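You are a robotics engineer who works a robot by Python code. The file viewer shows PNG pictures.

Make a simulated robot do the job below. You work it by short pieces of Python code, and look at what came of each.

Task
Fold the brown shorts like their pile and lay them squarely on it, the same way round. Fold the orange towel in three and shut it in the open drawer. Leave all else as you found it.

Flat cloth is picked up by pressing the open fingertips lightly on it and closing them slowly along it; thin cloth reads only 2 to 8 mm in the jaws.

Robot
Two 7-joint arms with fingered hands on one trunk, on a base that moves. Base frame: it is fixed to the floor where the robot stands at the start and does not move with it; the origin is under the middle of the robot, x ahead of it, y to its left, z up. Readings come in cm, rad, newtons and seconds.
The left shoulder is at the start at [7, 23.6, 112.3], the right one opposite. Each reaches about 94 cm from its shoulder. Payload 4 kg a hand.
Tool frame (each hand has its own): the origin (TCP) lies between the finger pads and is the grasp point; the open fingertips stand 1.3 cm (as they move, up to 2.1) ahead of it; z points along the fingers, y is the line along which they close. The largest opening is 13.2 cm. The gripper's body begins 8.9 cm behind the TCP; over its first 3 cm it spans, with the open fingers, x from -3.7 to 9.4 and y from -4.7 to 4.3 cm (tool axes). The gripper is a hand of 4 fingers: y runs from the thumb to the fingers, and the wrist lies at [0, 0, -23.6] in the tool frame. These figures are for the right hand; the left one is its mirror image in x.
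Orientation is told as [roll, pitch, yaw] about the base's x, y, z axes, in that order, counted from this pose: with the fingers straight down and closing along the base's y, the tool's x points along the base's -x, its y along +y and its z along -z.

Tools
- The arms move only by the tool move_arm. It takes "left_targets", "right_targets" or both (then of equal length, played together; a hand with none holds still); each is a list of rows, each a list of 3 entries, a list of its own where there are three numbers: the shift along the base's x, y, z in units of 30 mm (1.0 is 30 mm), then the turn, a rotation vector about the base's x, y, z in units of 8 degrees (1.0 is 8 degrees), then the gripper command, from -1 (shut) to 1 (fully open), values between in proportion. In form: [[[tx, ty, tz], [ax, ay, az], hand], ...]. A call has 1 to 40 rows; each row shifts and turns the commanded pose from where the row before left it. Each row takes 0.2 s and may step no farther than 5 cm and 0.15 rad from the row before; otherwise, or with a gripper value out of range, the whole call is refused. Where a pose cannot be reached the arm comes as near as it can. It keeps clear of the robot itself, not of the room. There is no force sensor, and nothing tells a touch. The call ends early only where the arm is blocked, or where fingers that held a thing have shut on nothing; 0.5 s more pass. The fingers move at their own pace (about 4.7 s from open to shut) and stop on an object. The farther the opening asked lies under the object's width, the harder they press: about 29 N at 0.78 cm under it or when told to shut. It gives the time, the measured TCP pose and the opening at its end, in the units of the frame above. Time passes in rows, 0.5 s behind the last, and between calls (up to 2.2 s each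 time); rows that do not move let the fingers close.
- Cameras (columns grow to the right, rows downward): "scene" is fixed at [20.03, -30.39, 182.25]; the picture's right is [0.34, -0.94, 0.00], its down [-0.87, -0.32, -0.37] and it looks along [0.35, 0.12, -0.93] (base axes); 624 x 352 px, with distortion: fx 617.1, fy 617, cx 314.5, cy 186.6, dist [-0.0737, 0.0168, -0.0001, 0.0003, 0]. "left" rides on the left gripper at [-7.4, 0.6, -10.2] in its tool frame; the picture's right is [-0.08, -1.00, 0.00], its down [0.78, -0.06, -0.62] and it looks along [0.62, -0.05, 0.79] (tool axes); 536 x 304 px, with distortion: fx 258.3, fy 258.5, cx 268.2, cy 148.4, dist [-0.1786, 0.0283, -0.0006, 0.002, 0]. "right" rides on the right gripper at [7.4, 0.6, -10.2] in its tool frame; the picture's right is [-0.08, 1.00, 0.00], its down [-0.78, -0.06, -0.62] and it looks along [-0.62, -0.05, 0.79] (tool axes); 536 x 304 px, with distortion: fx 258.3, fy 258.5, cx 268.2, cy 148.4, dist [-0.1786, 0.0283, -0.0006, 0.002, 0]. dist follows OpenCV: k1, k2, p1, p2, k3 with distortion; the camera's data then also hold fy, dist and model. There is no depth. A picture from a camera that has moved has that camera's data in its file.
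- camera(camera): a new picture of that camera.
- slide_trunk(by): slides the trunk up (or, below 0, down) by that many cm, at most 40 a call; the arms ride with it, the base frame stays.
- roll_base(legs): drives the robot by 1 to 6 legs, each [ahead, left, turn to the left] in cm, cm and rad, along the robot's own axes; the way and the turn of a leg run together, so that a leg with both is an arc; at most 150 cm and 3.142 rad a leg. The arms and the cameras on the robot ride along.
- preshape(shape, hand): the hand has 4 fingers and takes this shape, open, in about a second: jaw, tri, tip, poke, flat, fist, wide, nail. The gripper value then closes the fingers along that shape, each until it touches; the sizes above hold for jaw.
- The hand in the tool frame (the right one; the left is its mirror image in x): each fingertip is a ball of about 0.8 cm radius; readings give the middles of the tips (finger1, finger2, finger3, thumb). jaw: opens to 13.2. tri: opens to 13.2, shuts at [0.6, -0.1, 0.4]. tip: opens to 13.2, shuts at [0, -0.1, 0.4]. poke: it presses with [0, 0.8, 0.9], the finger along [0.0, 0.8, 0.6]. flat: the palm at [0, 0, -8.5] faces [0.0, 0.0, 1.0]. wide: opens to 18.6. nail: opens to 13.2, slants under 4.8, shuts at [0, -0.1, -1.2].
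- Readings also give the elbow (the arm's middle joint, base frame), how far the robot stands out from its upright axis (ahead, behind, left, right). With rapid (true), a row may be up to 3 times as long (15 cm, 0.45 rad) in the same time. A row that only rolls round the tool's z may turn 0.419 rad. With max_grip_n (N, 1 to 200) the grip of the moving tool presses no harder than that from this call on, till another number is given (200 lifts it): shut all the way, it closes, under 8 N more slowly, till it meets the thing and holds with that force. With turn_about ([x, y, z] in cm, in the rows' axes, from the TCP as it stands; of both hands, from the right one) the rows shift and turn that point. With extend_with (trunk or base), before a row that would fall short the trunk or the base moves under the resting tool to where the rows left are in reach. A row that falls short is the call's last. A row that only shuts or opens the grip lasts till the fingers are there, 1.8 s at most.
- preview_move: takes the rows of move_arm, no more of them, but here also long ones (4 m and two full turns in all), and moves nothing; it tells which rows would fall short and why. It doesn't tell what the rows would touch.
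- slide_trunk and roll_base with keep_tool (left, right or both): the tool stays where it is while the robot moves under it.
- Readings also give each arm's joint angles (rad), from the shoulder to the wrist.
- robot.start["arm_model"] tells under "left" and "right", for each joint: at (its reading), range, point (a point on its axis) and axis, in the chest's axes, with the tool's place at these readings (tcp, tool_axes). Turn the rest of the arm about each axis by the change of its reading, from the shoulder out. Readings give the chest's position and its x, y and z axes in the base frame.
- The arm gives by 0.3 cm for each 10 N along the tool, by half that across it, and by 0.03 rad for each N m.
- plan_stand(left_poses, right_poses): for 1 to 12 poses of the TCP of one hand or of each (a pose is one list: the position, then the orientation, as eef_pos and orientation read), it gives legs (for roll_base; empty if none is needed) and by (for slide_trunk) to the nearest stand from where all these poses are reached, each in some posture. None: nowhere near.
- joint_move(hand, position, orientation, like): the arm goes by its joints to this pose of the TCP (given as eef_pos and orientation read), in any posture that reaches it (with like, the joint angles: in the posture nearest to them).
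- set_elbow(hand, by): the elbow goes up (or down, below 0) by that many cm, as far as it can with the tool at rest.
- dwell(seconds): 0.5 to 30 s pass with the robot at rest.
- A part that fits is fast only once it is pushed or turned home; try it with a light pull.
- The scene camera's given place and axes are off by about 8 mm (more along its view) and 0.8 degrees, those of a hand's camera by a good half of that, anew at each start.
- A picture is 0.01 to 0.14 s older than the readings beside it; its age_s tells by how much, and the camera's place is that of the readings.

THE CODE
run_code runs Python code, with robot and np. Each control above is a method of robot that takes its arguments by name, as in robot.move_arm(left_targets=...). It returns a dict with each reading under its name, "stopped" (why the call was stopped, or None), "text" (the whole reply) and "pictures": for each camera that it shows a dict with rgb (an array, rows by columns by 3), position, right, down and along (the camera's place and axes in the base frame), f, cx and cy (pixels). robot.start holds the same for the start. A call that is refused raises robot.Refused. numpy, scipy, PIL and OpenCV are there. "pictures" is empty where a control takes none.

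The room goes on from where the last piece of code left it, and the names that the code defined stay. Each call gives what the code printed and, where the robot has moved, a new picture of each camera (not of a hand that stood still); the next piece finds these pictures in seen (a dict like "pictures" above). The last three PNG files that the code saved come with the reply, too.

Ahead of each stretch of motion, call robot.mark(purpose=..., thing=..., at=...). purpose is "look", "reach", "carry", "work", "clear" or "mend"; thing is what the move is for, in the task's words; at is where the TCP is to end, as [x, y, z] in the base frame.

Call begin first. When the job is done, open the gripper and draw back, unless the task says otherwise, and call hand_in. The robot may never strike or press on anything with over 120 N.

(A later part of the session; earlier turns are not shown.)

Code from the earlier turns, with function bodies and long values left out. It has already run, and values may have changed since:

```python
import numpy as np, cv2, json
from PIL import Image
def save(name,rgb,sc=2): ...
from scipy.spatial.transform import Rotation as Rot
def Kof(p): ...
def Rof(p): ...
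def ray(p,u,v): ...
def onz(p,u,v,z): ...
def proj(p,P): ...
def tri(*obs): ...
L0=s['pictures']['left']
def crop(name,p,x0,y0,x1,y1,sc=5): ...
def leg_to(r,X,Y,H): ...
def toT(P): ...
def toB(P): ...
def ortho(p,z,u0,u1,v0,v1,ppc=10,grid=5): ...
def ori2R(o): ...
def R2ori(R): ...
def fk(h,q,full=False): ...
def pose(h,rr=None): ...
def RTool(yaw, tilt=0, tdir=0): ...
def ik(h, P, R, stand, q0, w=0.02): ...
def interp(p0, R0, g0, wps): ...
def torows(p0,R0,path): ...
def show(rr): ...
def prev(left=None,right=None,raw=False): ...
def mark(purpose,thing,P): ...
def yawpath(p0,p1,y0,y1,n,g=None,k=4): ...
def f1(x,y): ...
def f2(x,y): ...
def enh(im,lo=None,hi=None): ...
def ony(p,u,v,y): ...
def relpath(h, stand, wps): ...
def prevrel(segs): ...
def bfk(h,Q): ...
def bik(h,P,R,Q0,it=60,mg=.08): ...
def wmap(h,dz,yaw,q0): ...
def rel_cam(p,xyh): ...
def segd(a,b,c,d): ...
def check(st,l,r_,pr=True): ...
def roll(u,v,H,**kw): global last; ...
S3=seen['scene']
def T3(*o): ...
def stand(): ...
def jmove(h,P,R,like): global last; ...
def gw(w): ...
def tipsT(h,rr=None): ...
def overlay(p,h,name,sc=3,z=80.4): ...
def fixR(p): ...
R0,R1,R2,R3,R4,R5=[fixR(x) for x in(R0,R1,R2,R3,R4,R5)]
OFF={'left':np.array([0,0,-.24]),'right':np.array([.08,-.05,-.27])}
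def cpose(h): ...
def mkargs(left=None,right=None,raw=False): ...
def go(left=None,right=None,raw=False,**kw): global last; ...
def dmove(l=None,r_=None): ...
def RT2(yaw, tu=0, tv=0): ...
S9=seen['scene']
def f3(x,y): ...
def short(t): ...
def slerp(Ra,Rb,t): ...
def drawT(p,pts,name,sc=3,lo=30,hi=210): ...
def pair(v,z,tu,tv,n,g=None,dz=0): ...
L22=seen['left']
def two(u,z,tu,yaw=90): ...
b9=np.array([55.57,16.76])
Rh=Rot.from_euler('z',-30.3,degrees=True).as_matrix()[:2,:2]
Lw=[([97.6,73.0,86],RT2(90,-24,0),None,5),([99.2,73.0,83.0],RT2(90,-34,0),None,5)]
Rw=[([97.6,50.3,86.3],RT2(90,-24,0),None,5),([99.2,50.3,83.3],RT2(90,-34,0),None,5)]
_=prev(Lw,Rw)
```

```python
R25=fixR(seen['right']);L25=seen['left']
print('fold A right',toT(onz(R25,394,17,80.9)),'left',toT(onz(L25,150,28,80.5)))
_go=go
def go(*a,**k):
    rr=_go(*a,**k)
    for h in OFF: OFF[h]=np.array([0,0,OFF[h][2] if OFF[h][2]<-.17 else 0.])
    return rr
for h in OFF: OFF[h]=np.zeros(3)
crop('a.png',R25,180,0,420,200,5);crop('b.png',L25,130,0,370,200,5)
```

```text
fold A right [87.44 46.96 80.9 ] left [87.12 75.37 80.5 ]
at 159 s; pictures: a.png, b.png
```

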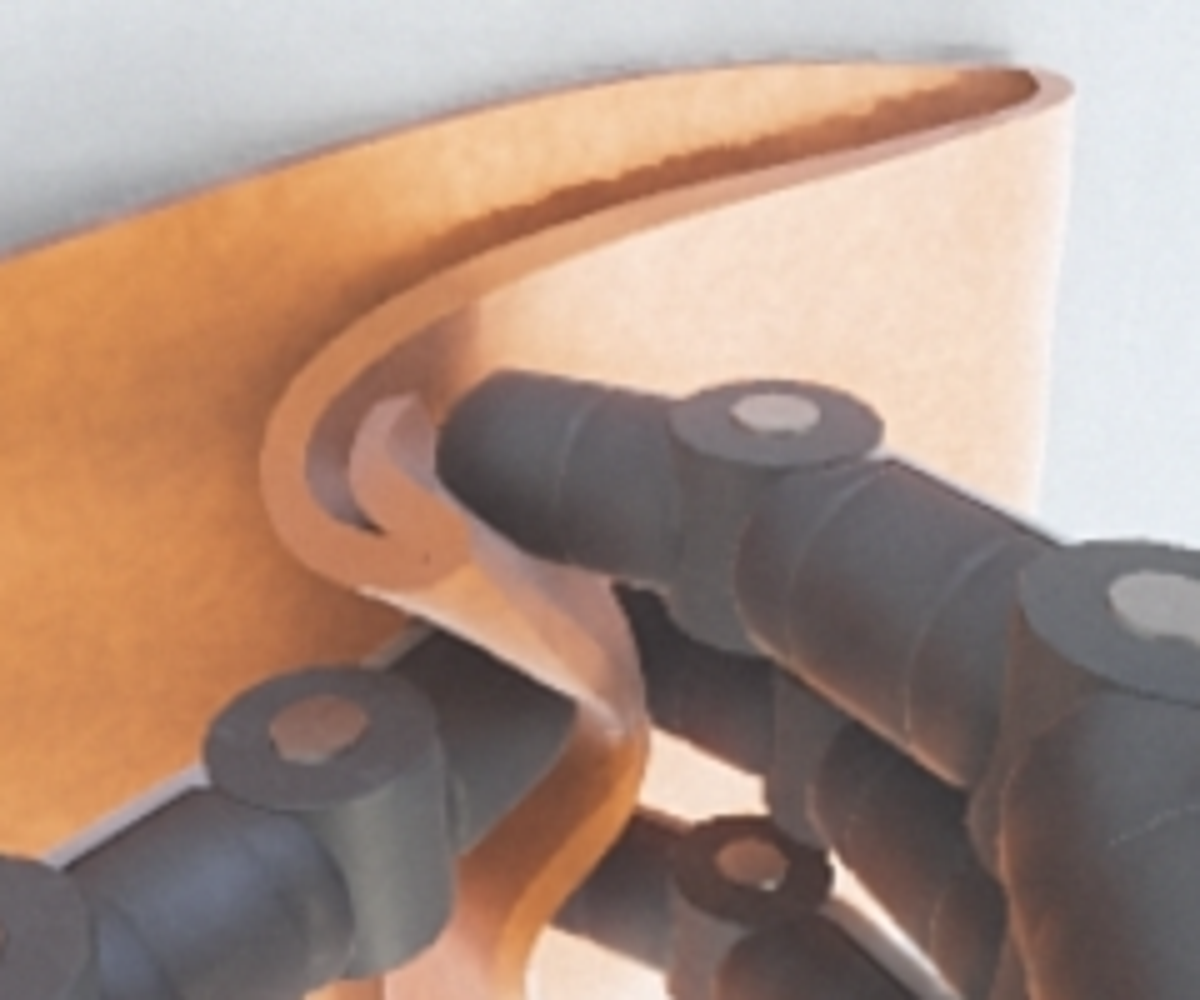

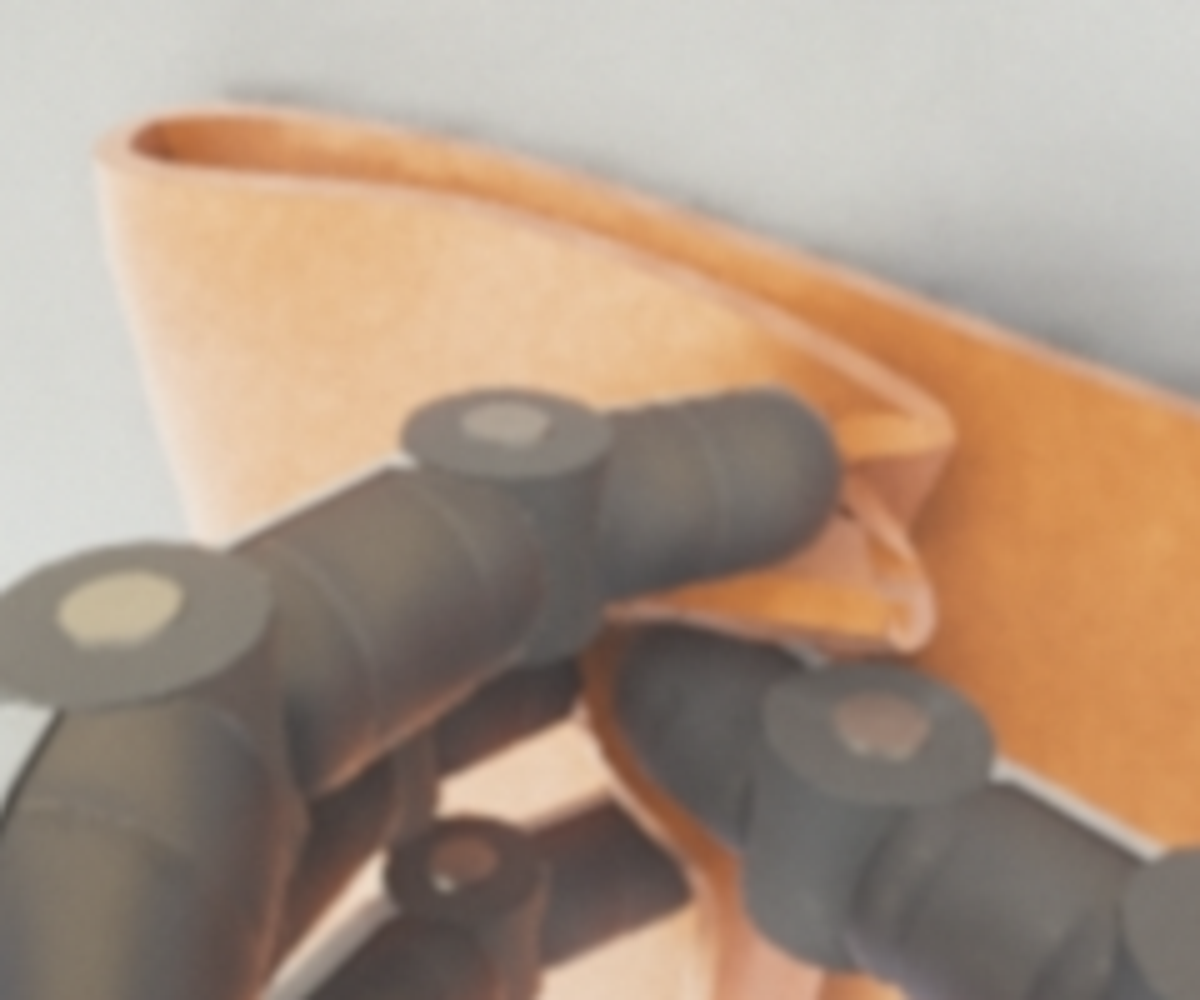

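```python
mark('clear','orange towel',[100.3,73,84.2])
Lw=[([100,73.0,82.7],RT2(90,-35,0),None,2),([100.2,73.0,84.1],RT2(90,-28,0),gw(6),12)]
Rw=[([100,50.4,83.0],RT2(90,-35,0),None,2),([100.2,50.4,84.4],RT2(90,-28,0),gw(6),12)]
_=prev(Lw,Rw)
if 'every row' in _['text']: r=go(Lw,Rw)
```

```text
every row is in reach
left fingertips at the last pose, as now bent (base frame): [[56.6, 112.1, 84.1], [56.0, 109.2, 84.3], [58.0, 107.7, 84.0], [57.6, 110.0, 84.1]]
right fingertips at the last pose, as now bent (base frame): [[68.3, 87.1, 84.4], [66.1, 88.6, 84.5], [66.2, 91.2, 84.3], [67.9, 89.5, 84.4]]
left aim-measured [ 0.25 -0.35 -0.06]
right aim-measured [ 0.07  0.14 -0.04]
t 163.2 stopped None
left [99.95 73.35 84.16] ori [28.42 -0.11 90.  ] w 5.92 q [ 1.7   0.27 -2.3   1.31 -1.28  0.66 -0.79] elb [ 91.42  83.41 127.7 ]
   tips [[-2.27, 3.81, 0.49], [0.07, 3.71, 0.47], [2.31, 3.81, 0.45], [0.03, -3.96, 0.35]]
right [100.13  50.26  84.44] ori [28.19  0.17 90.23] w 5.86 q [ 1.7   0.1  -2.22  1.4  -1.03  0.72 -0.14] elb [ 99.94  28.95 128.1 ]
   tips [[2.24, 3.67, 0.67], [-0.02, 3.78, 0.64], [-2.31, 3.79, 0.46], [0.05, -3.9, 0.41]]
base [55.13 47.47] 8.2 chest z 125.44
at 163 s; pictures: scene, right, left
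```

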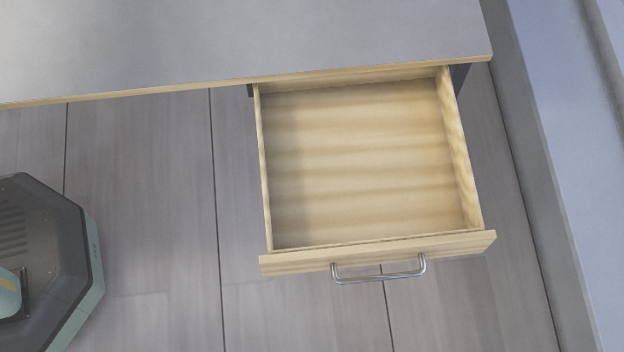

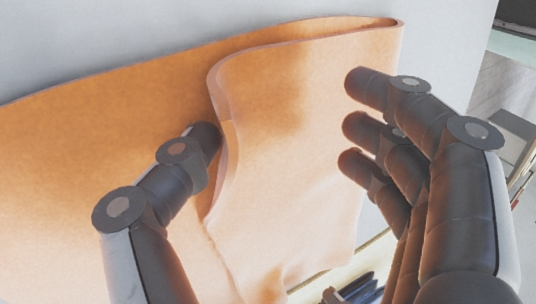

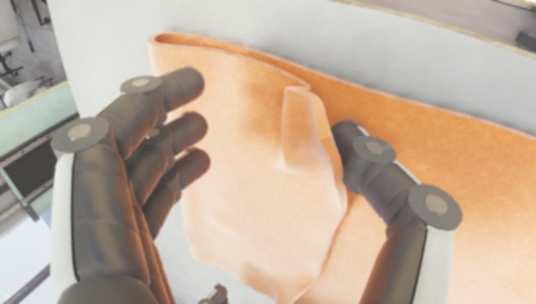

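```python
Lw=[([103,73.2,83.7],RT2(90,-10,0),None,5),([109.5,73.2,83.5],RT2(90,-3,0),None,7),([116,73,85.5],RT2(90,-4,0),gw(4.5),5),([119.4,72.8,83.2],RT2(90,-5,0),None,4)]
Rw=[([103,50.2,84.0],RT2(90,-10,0),None,5),([109.5,50.2,83.8],RT2(90,-3,0),None,7),([116,50.1,85.8],RT2(90,-4,0),gw(4.5),5),([119.4,50.0,83.5],RT2(90,-5,0),None,4)]
_=prev(Lw,Rw)
if 'every row' in _['text']:
    mark('reach','orange towel, far corners',[119.4,72.8,83.2])
    r=go(Lw,Rw)
```

```text
every row is in reach
left fingertips at the last pose, as now bent (base frame): [[70.5, 118.4, 83.0], [71.6, 116.4, 83.0], [72.6, 114.3, 83.0], [78.5, 119.8, 82.4]]
right fingertips at the last pose, as now bent (base frame): [[82.7, 93.9, 83.2], [81.6, 95.9, 83.2], [80.6, 98.0, 83.3], [88.5, 99.3, 82.7]]
left aim-measured [-0.01  0.08  0.04]
right aim-measured [-0.   -0.09  0.06]
t 168.6 stopped None
left [119.41  72.72  83.16] ori [ 4.53  0.23 90.23] w 4.59 q [ 1.56  0.04 -2.27  0.65 -1.16  0.58 -1.  ] elb [ 93.24  75.61 123.32]
   tips [[-2.32, 3.0, 0.5], [-0.05, 3.16, 0.52], [2.37, 3.19, 0.44], [-0.07, -3.19, 0.32]]
right [119.4   50.09  83.44] ori [ 4.7  -0.17 89.88] w 4.56 q [ 1.61 -0.03 -2.23  0.84 -1.1   0.53 -0.47] elb [ 99.16  33.47 125.11]
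   tips [[2.27, 3.11, 0.42], [-0.06, 3.11, 0.54], [-2.21, 3.03, 0.46], [-0.03, -3.21, 0.28]]
base [55.13 47.47] 8.2 chest z 125.53
at 169 s; pictures: scene, right, left
```

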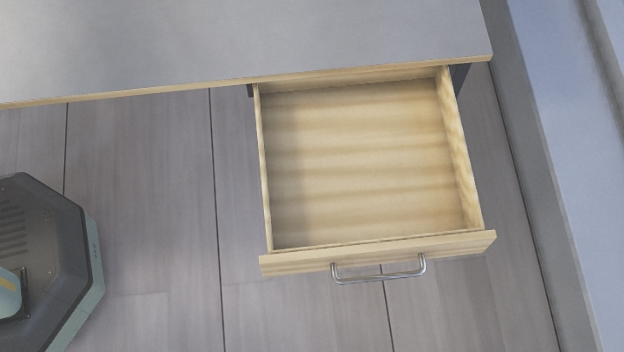

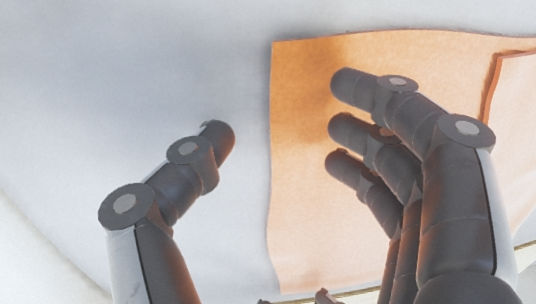

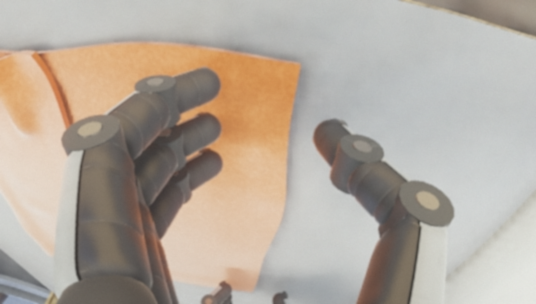

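```python
R26=fixR(seen['right']);L26=seen['left']
overlay(R26,'right','a.png',z=80.4);overlay(L26,'left','b.png',z=80.0)
print(tipsT('left'),tipsT('right'))
Image.fromarray(np.hstack([ortho(R26,80.5,84,128,42,82,18,grid=2),ortho(L26,80.1,84,128,42,82,18,grid=2)])).save('c.png')
```

```text
[[116.37  75.03  82.89]
 [116.21  72.76  82.89]
 [116.2   70.34  82.98]
 [122.56  72.8   82.59]] [[116.26  47.83  83.27]
 [116.26  50.16  83.16]
 [116.35  52.31  83.24]
 [122.58  50.11  82.9 ]]
at 169 s; pictures: a.png, b.png, c.png
```

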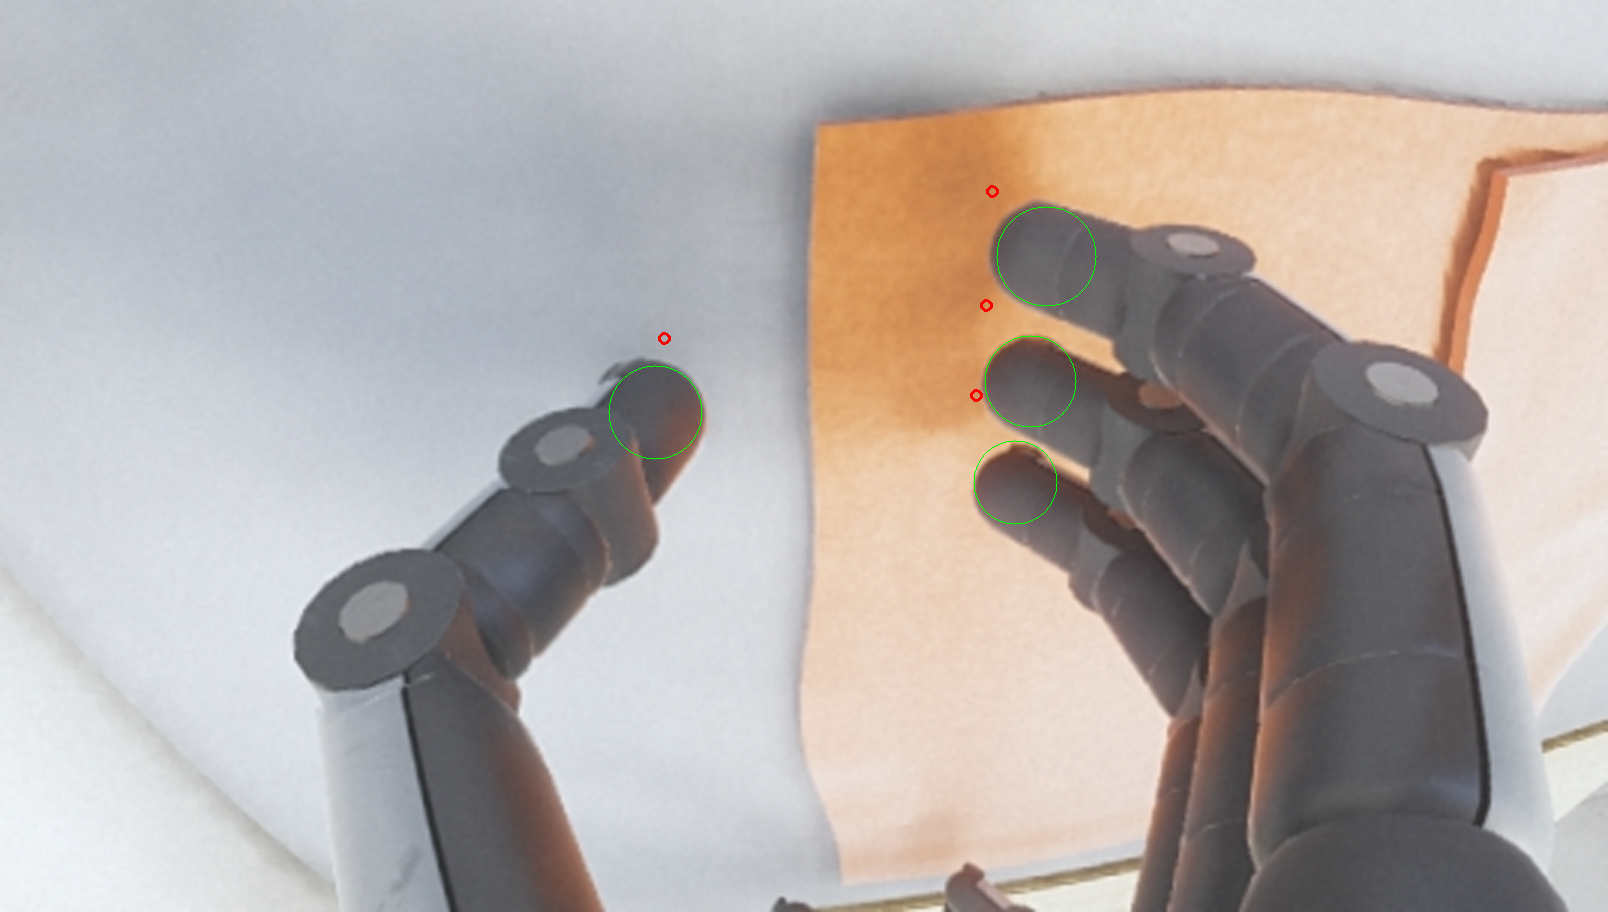

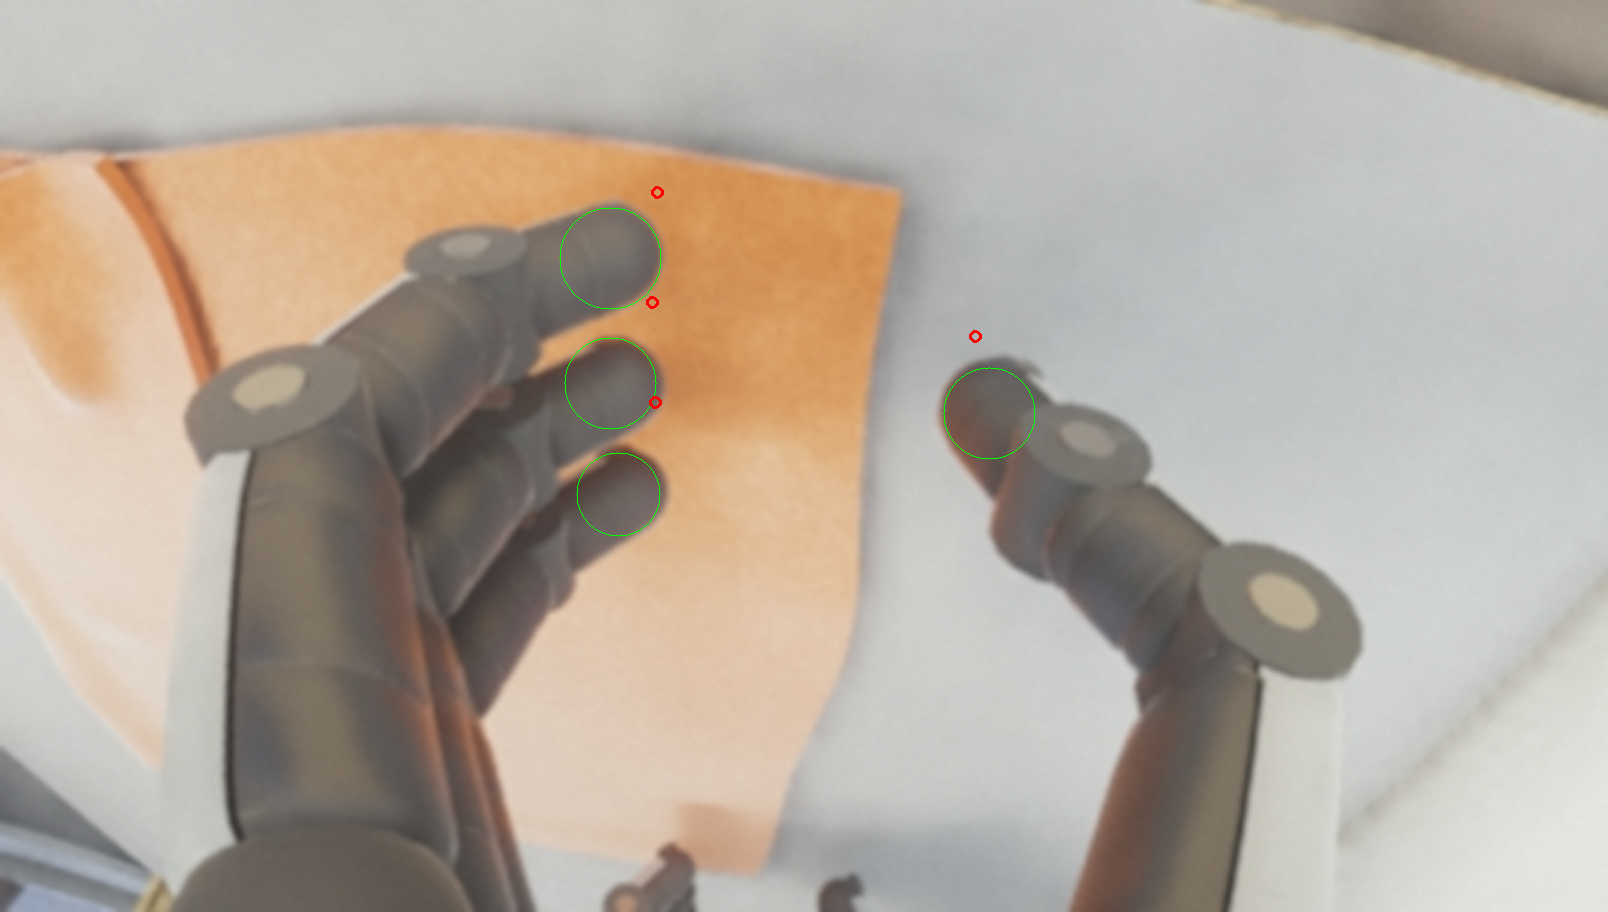

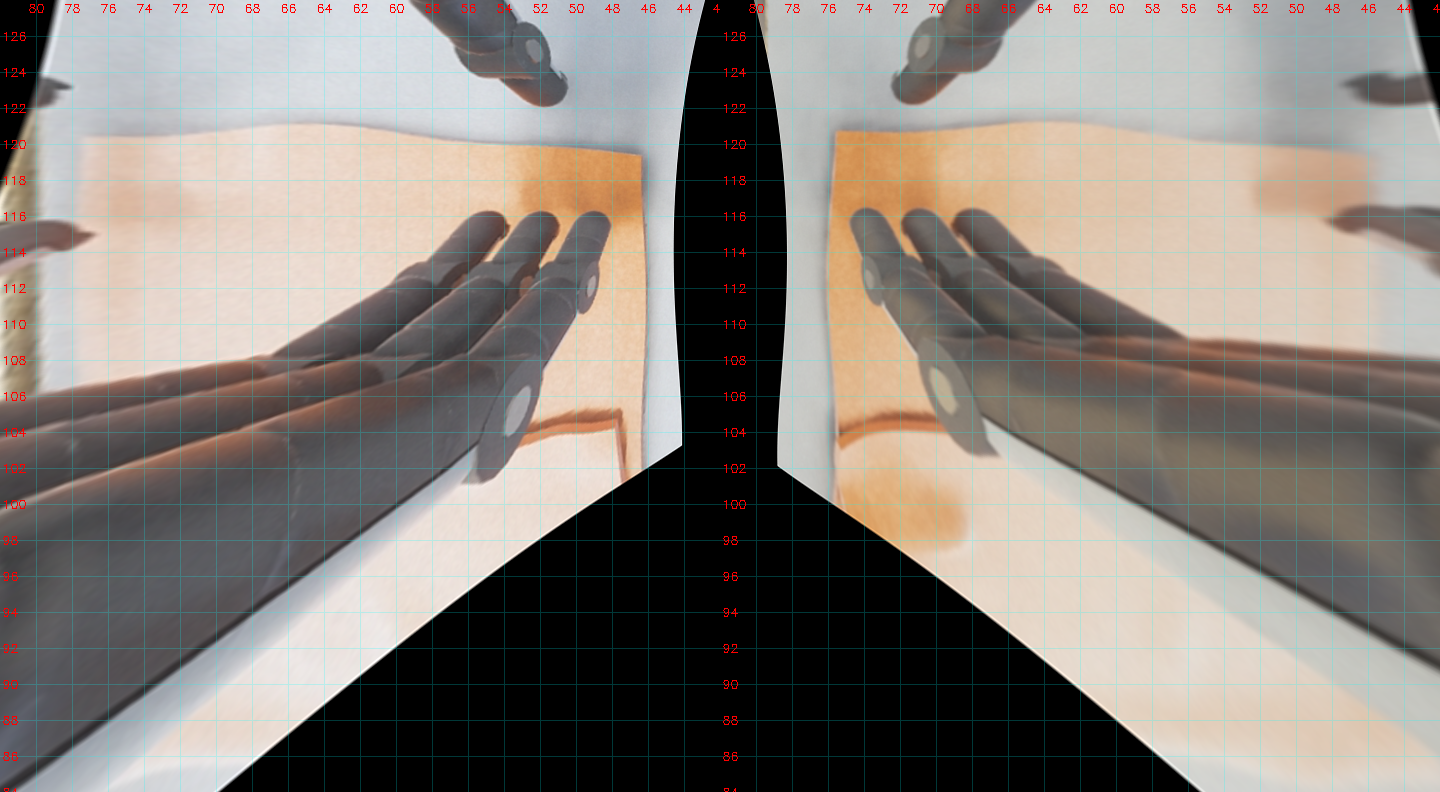

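```python
mark('reach','orange towel, far corners',[117.9,72.5,80.9])
r=go([([117.9,72.5,82.2],RT2(90,-4,0),None,3),([117.9,72.5,80.85],None,None,3)],[([117.1,49.8,82.6],RT2(90,-4,0),None,3),([117.1,49.8,81.3],None,None,3)])
```

```text
left aim-measured [ 0.05 -0.05 -0.39]
right aim-measured [-0.03  0.03 -0.49]
t 170.2 stopped None
left [117.85  72.55  81.24] ori [ 3.78 -0.17 90.11] w 4.56 q [ 1.55  0.1  -2.2   0.78 -1.14  0.45 -0.95] elb [ 92.88  77.8  123.  ]
   tips [[-2.32, 3.0, 0.5], [-0.05, 3.16, 0.52], [2.37, 3.19, 0.44], [-0.03, -3.1, 0.32]]
right [117.13  49.77  81.79] ori [ 3.78 -0.17 89.94] w 4.59 q [ 1.6   0.04 -2.18  0.99 -1.08  0.4  -0.4 ] elb [ 99.71  31.19 124.81]
   tips [[2.27, 3.11, 0.42], [-0.06, 3.11, 0.54], [-2.29, 3.12, 0.42], [0.06, -3.1, 0.33]]
base [55.13 47.47] 8.2 chest z 125.57
at 170 s; pictures: scene, right, left
```

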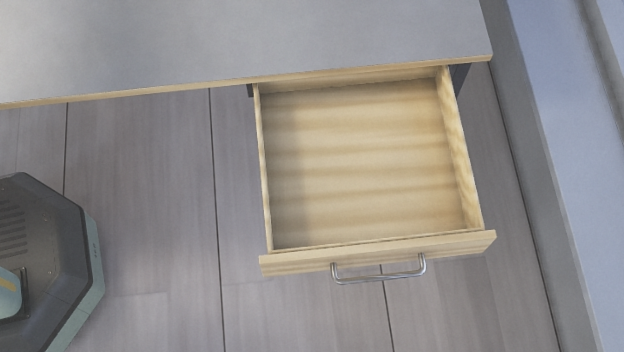

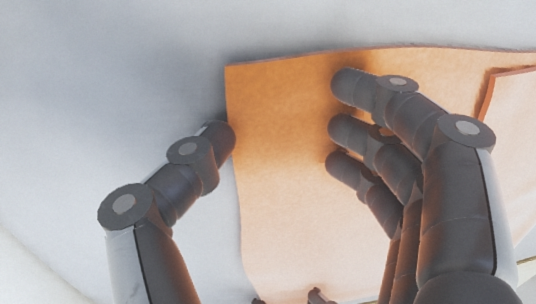

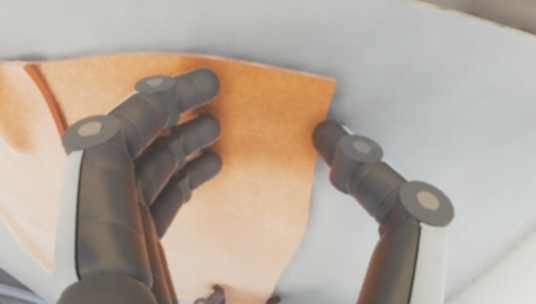

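```python
mark('work','orange towel, fold the far third',[112,72.5,86.3])
Lw=[([115.9,72.5,80.95],RT2(90,-5,0),-1,11),(None,None,-1,3),([112,72.5,86.3],RT2(90,8,0),None,6)]
Rw=[([115.1,49.8,81.45],RT2(90,-5,0),-1,11),(None,None,-1,3),([111.7,49.8,86.6],RT2(90,8,0),None,6)]
r=go(Lw,Rw)
```

```text
left aim-measured [ 0.17 -0.07  0.01]
right aim-measured [ 0.16 -0.09 -0.09]
t 174.7 stopped None
left [111.83  72.57  86.29] ori [-7.68 -0.29 90.11] w 0.53 q [ 1.7   0.5  -2.03  1.56 -1.09  0.   -0.64] elb [ 88.06  90.18 128.19]
   tips [[-2.33, -0.04, 0.01], [-0.06, 1.55, 0.6], [2.22, 0.49, 0.21], [0.01, -0.38, 0.04]]
right [111.54  49.89  86.69] ori [-7.68  0.   90.28] w 0.37 q [ 1.73  0.23 -2.05  1.58 -1.11  0.01 -0.08] elb [ 99.98  24.93 129.6 ]
   tips [[2.29, -0.13, 0.02], [0.03, 1.53, 0.56], [-2.28, 0.43, 0.33], [-0.04, -0.37, -0.02]]
base [55.13 47.47] 8.2 chest z 125.53
at 175 s; pictures: scene, right, left
```

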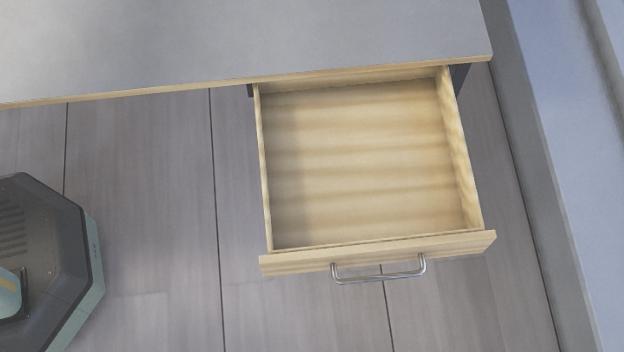

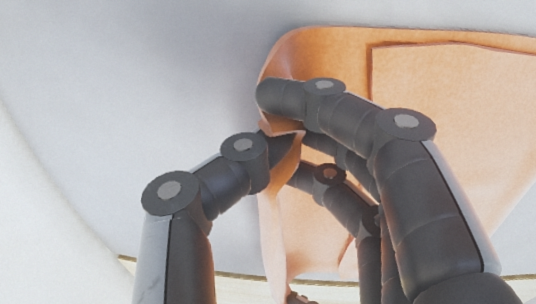

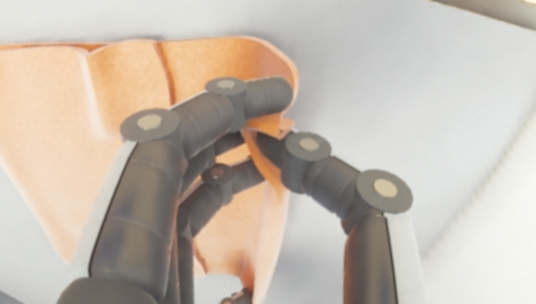

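```python
R27=fixR(seen['right']);L27=seen['left']
fe=[toT(onz(R27,373,47,80.9)),toT(onz(L27,157,42,80.6))];print('flap edge',fe)
sh=np.clip((fe[0][0]+fe[1][0])/2-105,-2,2);print(sh)
mark('work','orange towel, fold the far third',[96,72.5,84])
r=roll(42,47.5,8.2)
Lw=[([97.3+sh,72.6,85.3],RT2(90,26,0),None,4),([96+sh,72.6,83.8],RT2(90,45,0),None,5)]
Rw=[([97.7+sh,49.9,85.6],RT2(90,26,0),None,4),([96.7+sh,49.9,84.1],RT2(90,45,0),None,5)]
_=prev(Lw,Rw)
if 'every row' in _['text']: r=go(Lw,Rw)
```

```text
flap edge [array([106.43,  47.27,  80.9 ]), array([105.83,  75.59,  80.6 ])]
1.1320746566168935
leg [-12.99   1.91  -0.  ]
t 176.6 stopped None
left [98.21 72.54 86.29] ori [-7.62 -0.29 90.11] w 0.53 q [ 1.7   0.5  -2.03  1.56 -1.09  0.   -0.64] elb [ 74.47  90.19 128.18]
   tips [[-2.29, -0.17, -0.02], [-0.06, 1.55, 0.6], [2.22, 0.49, 0.21], [0.01, -0.38, 0.04]]
right [97.96 49.86 86.61] ori [-7.62 -0.   90.4 ] w 0.34 q [ 1.73  0.23 -2.05  1.58 -1.11  0.01 -0.08] elb [ 86.38  24.91 129.6 ]
   tips [[2.24, -0.23, -0.13], [0.03, 1.53, 0.56], [-2.28, 0.43, 0.33], [-0.04, -0.37, -0.02]]
base [41.33 47.14] 8.3 chest z 125.52
every row is in reach
left fingertips at the last pose, as now bent (base frame): [[54.4, 110.2, 83.9], [54.7, 107.8, 82.3], [56.1, 106.0, 83.3], [55.5, 108.2, 84.1]]
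right fingertips at the last pose, as now bent (base frame): [[66.9, 86.0, 84.4], [65.1, 87.7, 82.7], [64.7, 90.0, 83.6], [66.0, 88.1, 84.4]]
left aim-measured [ 0.04  0.04 -0.02]
right aim-measured [ 0.01 -0.03 -0.03]
t 179.0 stopped None
left [97.09 72.56 83.82] ori [-44.81   0.11  89.88] w 0.34 q [ 1.52  0.78 -2.18  2.01 -0.34 -0.89 -0.95] elb [ 67.81  97.93 122.51]
   tips [[-2.29, -0.17, -0.02], [-0.06, 1.55, 0.6], [2.33, 0.42, 0.3], [0.01, -0.38, 0.04]]
right [97.82 49.93 84.13] ori [-44.98  -0.06  90.  ] w 0.34 q [ 1.63  0.05 -2.23  1.84 -1.24 -0.84  0.47] elb [ 86.17  30.8  125.69]
   tips [[2.24, -0.23, -0.13], [0.03, 1.53, 0.56], [-2.3, 0.28, 0.29], [-0.04, -0.37, -0.02]]
base [41.34 47.14] 8.3 chest z 125.58
at 179 s; pictures: scene, right, left
```

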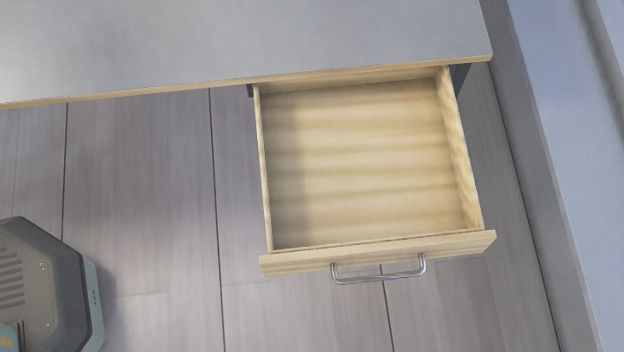

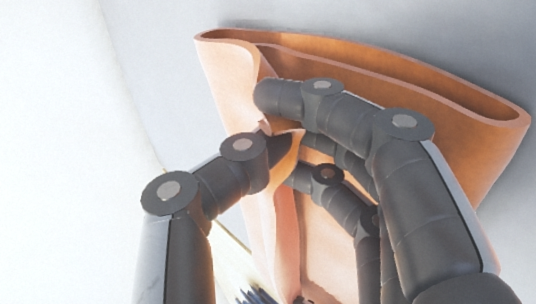

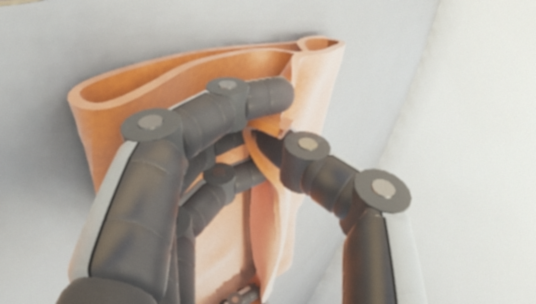

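```python
R28=fixR(seen['right']);L28=seen['left']
for z in(81,81.5,82):
    print(z,'R: A',toT(onz(R28,531,118,z)),'B',toT(onz(R28,193,38,z)),'| L: A',toT(onz(L28,68,98,z-.4)),'B',toT(onz(L28,346,42,z-.4)))
crop('a.png',R28,170,10,536,200,4);crop('b.png',L28,50,10,400,200,4)
```

```text
81 R: A [88.85 46.79 81.  ] B [110.23  47.39  81.  ] | L: A [89.96 75.85 80.6 ] B [108.83  74.92  80.6 ]
81.5 R: A [88.94 46.59 81.5 ] B [109.29  47.16  81.5 ] | L: A [89.95 76.05 81.1 ] B [107.87  75.17  81.1 ]
82 R: A [89.02 46.4  82.  ] B [108.35  46.93  82.  ] | L: A [89.93 76.26 81.6 ] B [106.91  75.41  81.6 ]
at 179 s; pictures: a.png, b.png
```

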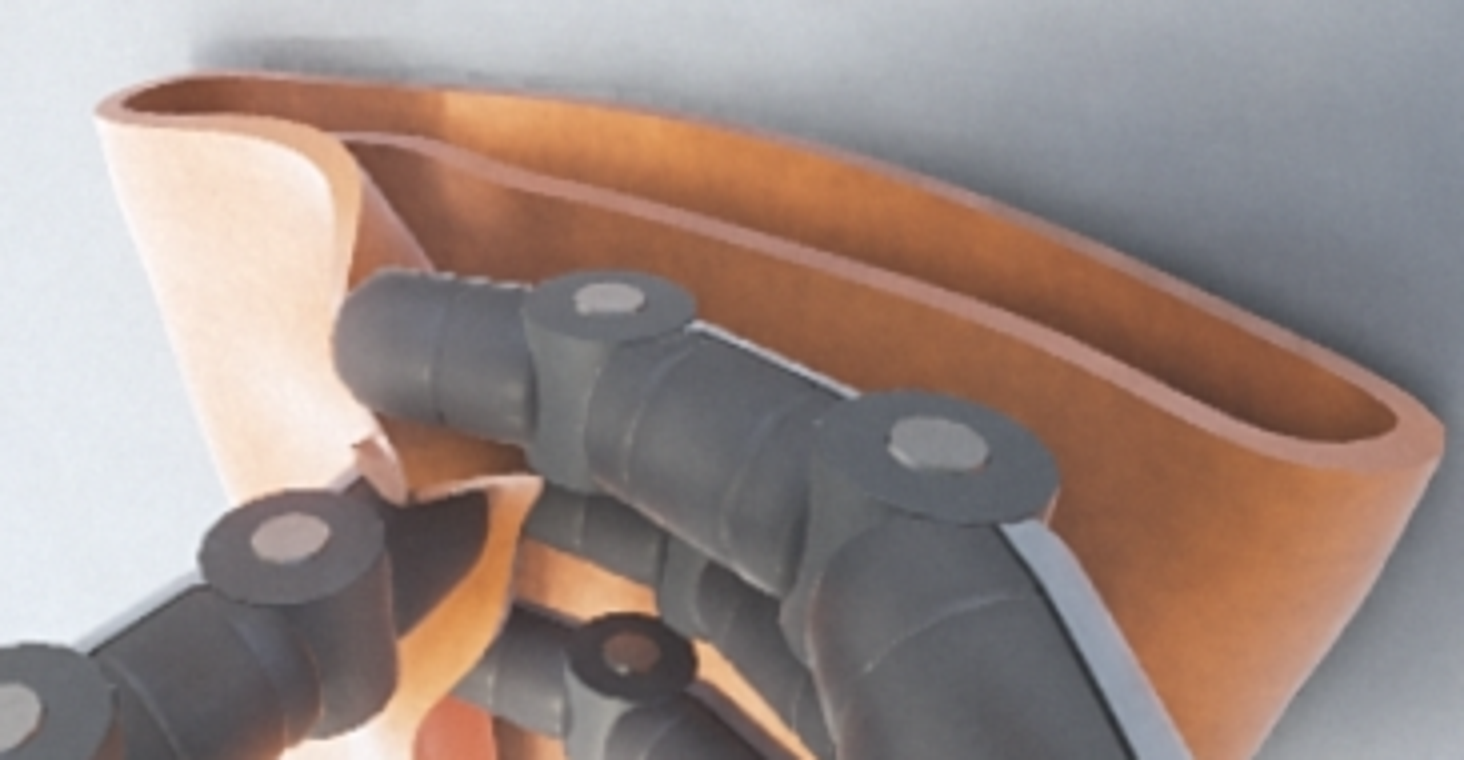

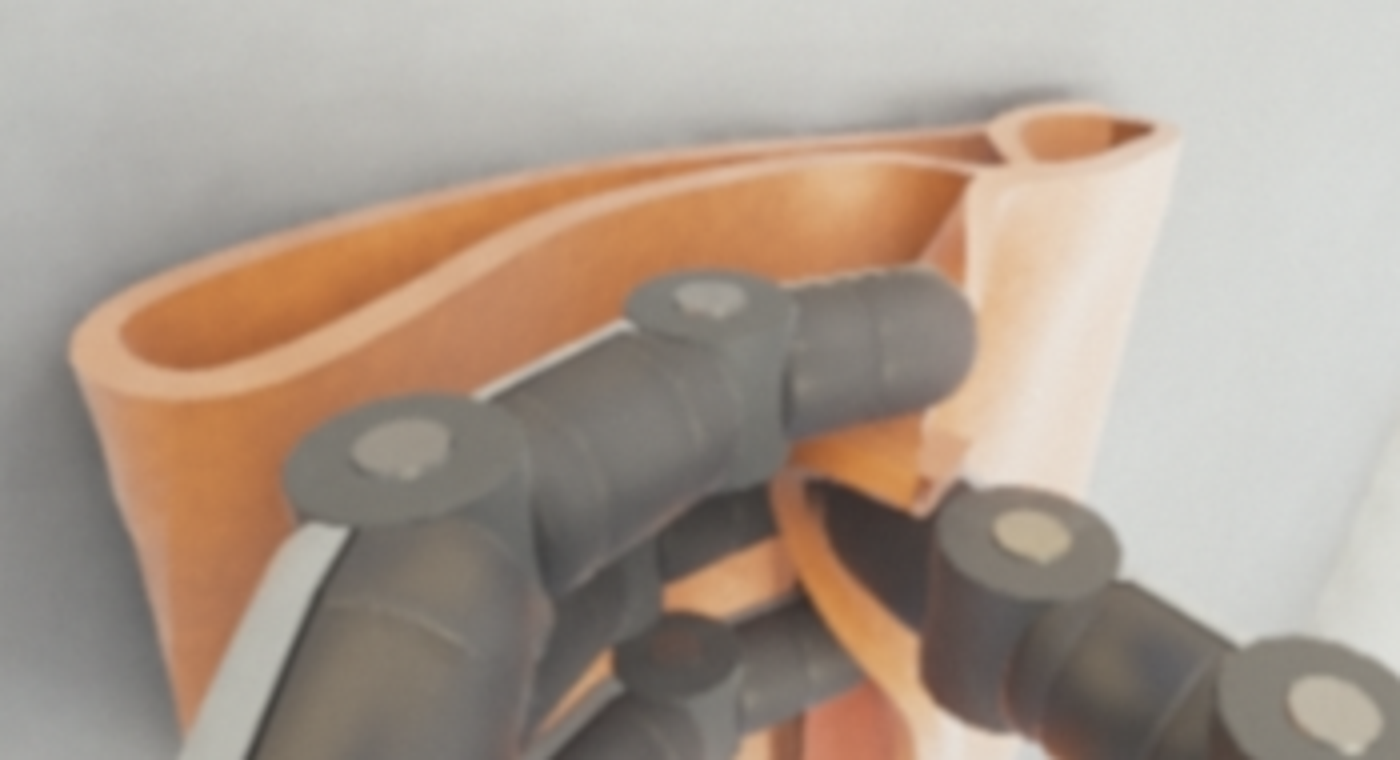

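```python
mark('clear','orange towel',[90,72.6,90])
Lw=[([95.8,72.6,83.9],None,None,3),([95.3,72.6,85.7],RT2(90,33,0),gw(6),12),([92,72.6,85.2],RT2(90,15,0),None,4),([86,72.2,84.8],RT2(90,4,0),None,6),([88,70,93],RT2(90,0,0),gw(6.5),5)]
Rw=[([95.8,49.9,84.2],None,None,3),([95.3,49.9,86.0],RT2(90,33,0),gw(6),12),([92,49.9,85.5],RT2(90,15,0),None,4),([86,50.3,85.1],RT2(90,4,0),None,6),([88,52,93],RT2(90,0,0),gw(6.5),5)]
_=prev(Lw,Rw)
if 'every row' in _['text']: r=go(Lw,Rw)
```

```text
every row is in reach
left fingertips at the last pose, as now bent (base frame): [[47.4, 103.9, 93.0], [46.8, 101.1, 92.4], [48.8, 99.6, 92.7], [48.6, 102.0, 93.0]]
right fingertips at the last pose, as now bent (base frame): [[57.3, 83.5, 93.1], [54.6, 84.8, 92.5], [54.7, 87.4, 92.7], [56.3, 85.6, 93.0]]
left aim-measured [-0.19 -0.06  0.06]
right aim-measured [0.01 0.05 0.01]
t 186.1 stopped None
left [88.19 70.06 92.94] ori [-0.11 -0.4  90.11] w 6.48 q [ 1.86  0.56 -1.99  1.91 -1.25  0.13 -0.4 ] elb [ 72.34  92.02 132.99]
   tips [[-2.33, 4.03, 0.54], [-0.06, 4.07, 0.59], [2.35, 4.03, 0.52], [-0.03, -4.2, 0.44]]
right [87.99 51.95 92.99] ori [-0.    0.11 90.11] w 6.39 q [ 1.83  0.23 -1.92  1.83 -1.23  0.16  0.15] elb [ 85.79  24.88 133.2 ]
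   tips [[2.36, 4.03, 0.51], [0.02, 4.0, 0.4], [-2.3, 3.97, 0.5], [-0.02, -4.05, 0.35]]
base [41.34 47.13] 8.3 chest z 125.51
at 186 s; pictures: scene, right, left
```

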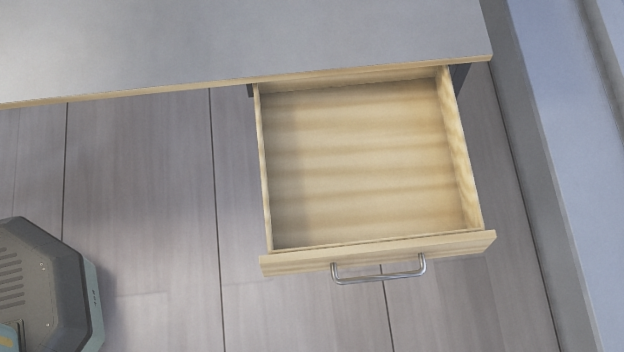

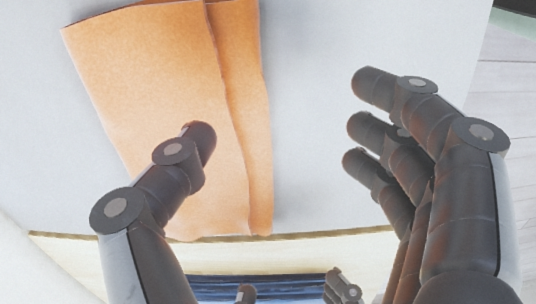

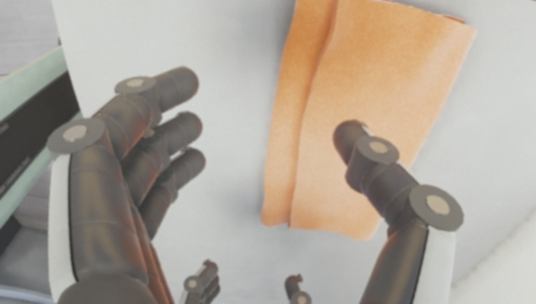

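```python
R29=fixR(seen['right']);L29=seen['left']
Image.fromarray(np.hstack([ortho(R29,81.4,78,116,42,82,18,grid=2),ortho(L29,81,78,116,42,82,18,grid=2)])).save('a.png')
save('b.png',R29['rgb'],2.5);save('c.png',L29['rgb'],2.5)
```

```text
at 186 s; pictures: a.png, b.png, c.png
```

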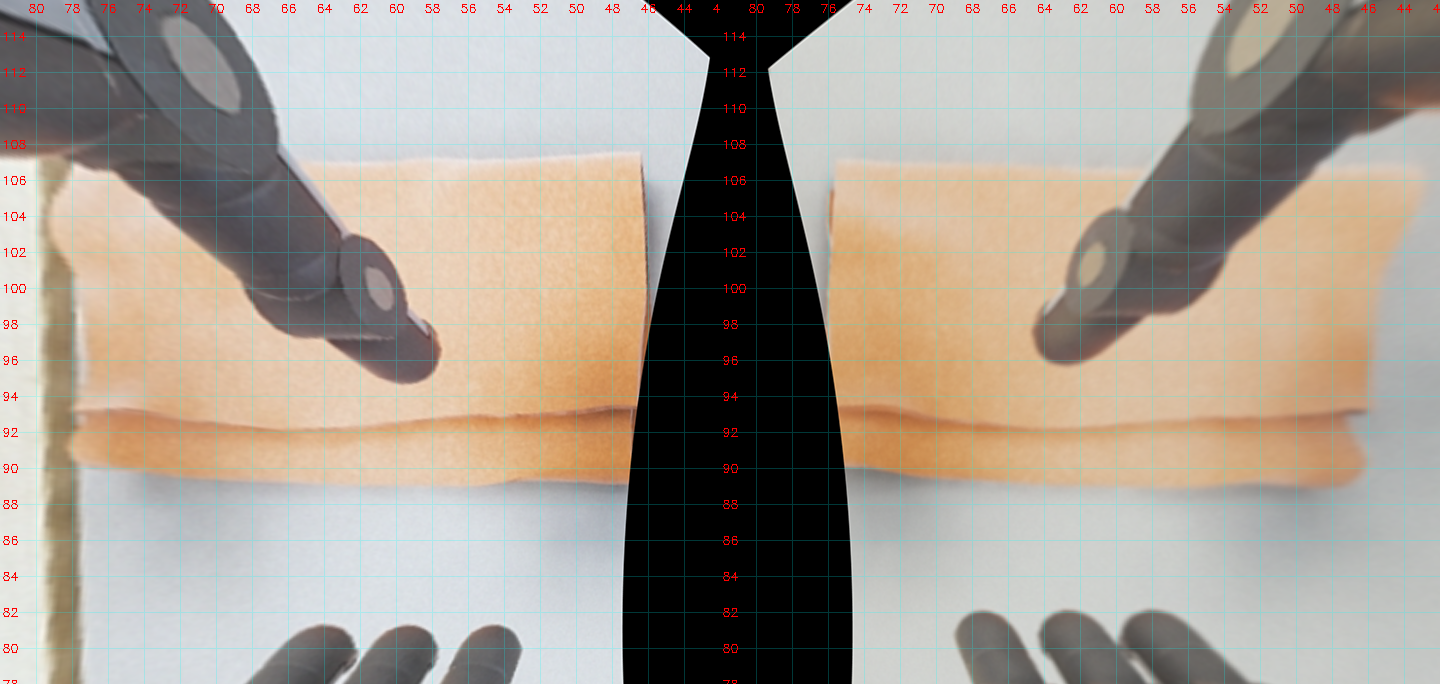

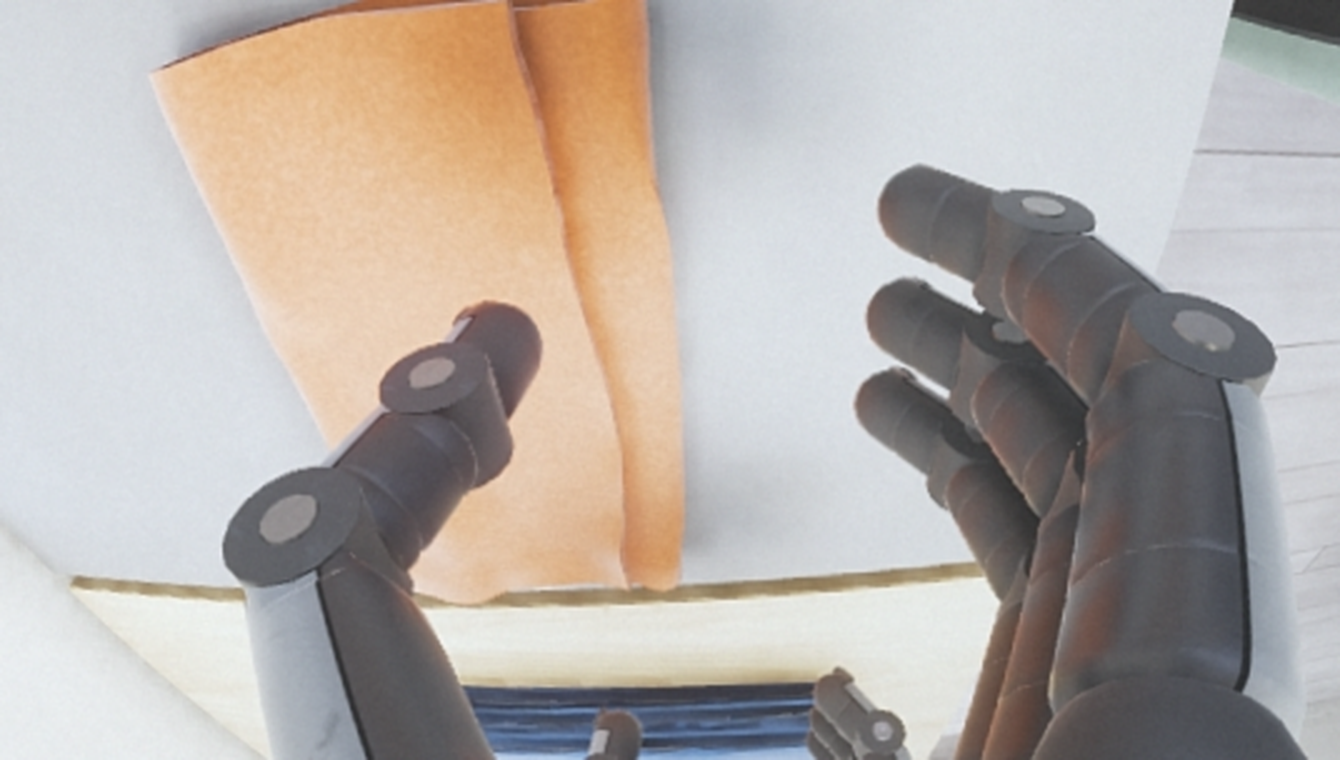

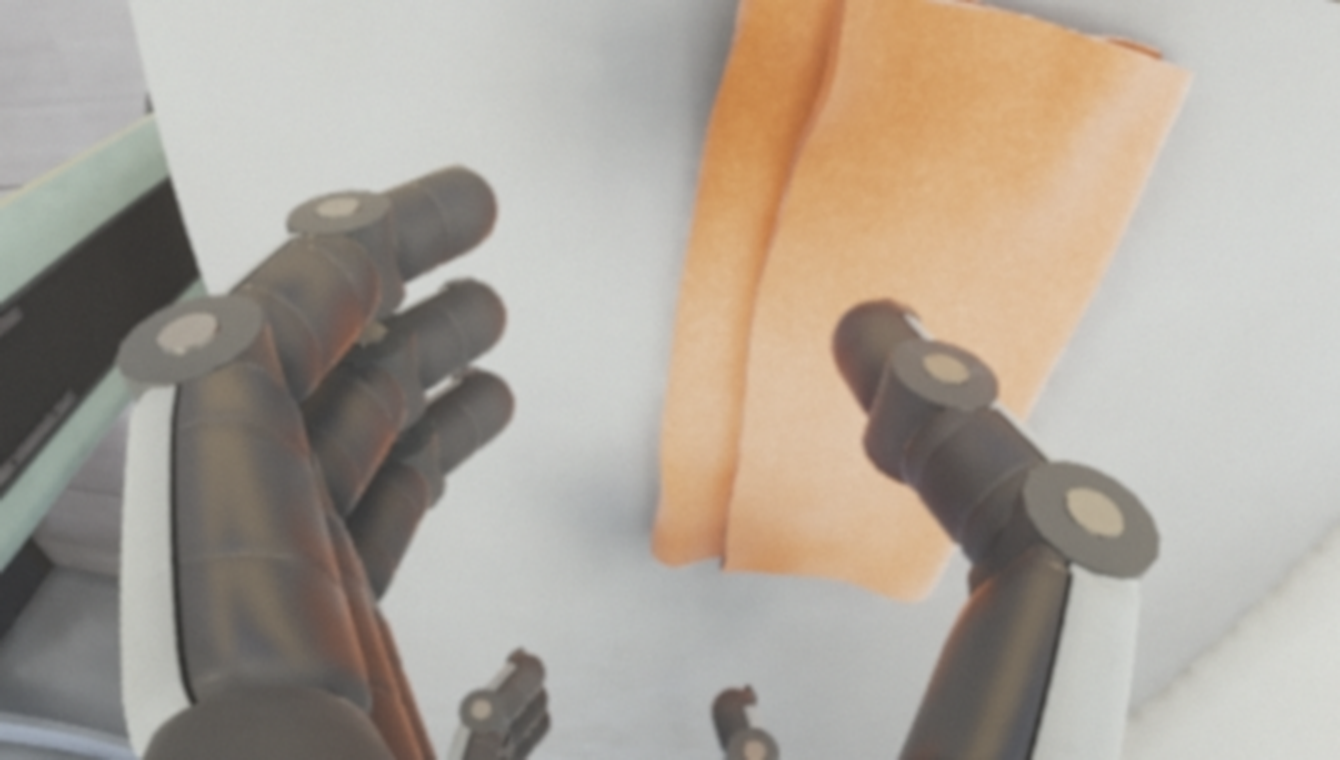

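```python
print('back right floor',T3((S3,435,76.5),(R0,332.2,217)))
print('front panel top right outer',T3((S3,496.5,236.5),(R0,205.5,118)),'inner',T3((S3,495,229.5),(R0,213.5,126.5)))
print('handle root',T3((S3,421,254),(R0,298,49)))
crop('a.png',S3,240,50,510,300,5);crop('b.png',L22,215,215,400,304,7)
for z in(66,68,70,76,78):
    print(z,[toT(onz(S3,u,v,z))[:2].round(1) for u,v in[(261,93),(435,76.5),(274,249),(466,229),(259,256),(496,230),(333,281),(425,271)]])
```

```text
back right floor (array([ 72.51, -69.37,  66.82]), [0.71, 0.71])
front panel top right outer (array([ 33.89, -73.24,  73.25]), [0.15, 0.15]) inner (array([ 35.19, -72.93,  73.86]), [0.3, 0.3])
handle root (array([ 31.15, -58.03,  76.68]), [0.05, 0.05])
66 [array([ 73.1, -32.2]), array([ 73.1, -70.4]), array([ 38.1, -31.9]), array([ 37.9, -70. ]), array([ 37. , -28.9]), array([ 37., -76.]), array([ 30.5, -42.6]), array([ 30.5, -60.5])]
68 [array([ 71.9, -32.2]), array([ 71.9, -69.8]), array([ 37.5, -32. ]), array([ 37.3, -69.5]), array([ 36.5, -29. ]), array([ 36.5, -75.3]), array([ 30.1, -42.5]), array([ 30., -60.])]
70 [array([ 70.8, -32.3]), array([ 70.7, -69.2]), array([ 36.9, -32.1]), array([ 36.8, -68.9]), array([ 35.9, -29.1]), array([ 35.9, -74.6]), array([ 29.6, -42.4]), array([ 29.6, -59.6])]
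76 [array([ 67.2, -32.5]), array([ 67.2, -67.4]), array([ 35.2, -32.3]), array([ 35. , -67.1]), array([ 34.2, -29.5]), array([ 34.2, -72.5]), array([ 28.3, -42. ]), array([ 28.2, -58.4])]
78 [array([ 66. , -32.6]), array([ 66. , -66.8]), array([ 34.6, -32.4]), array([ 34.5, -66.5]), array([ 33.7, -29.6]), array([ 33.7, -71.9]), array([ 27.8, -41.9]), array([ 27.8, -57.9])]
at 186 s; pictures: a.png, b.png
```

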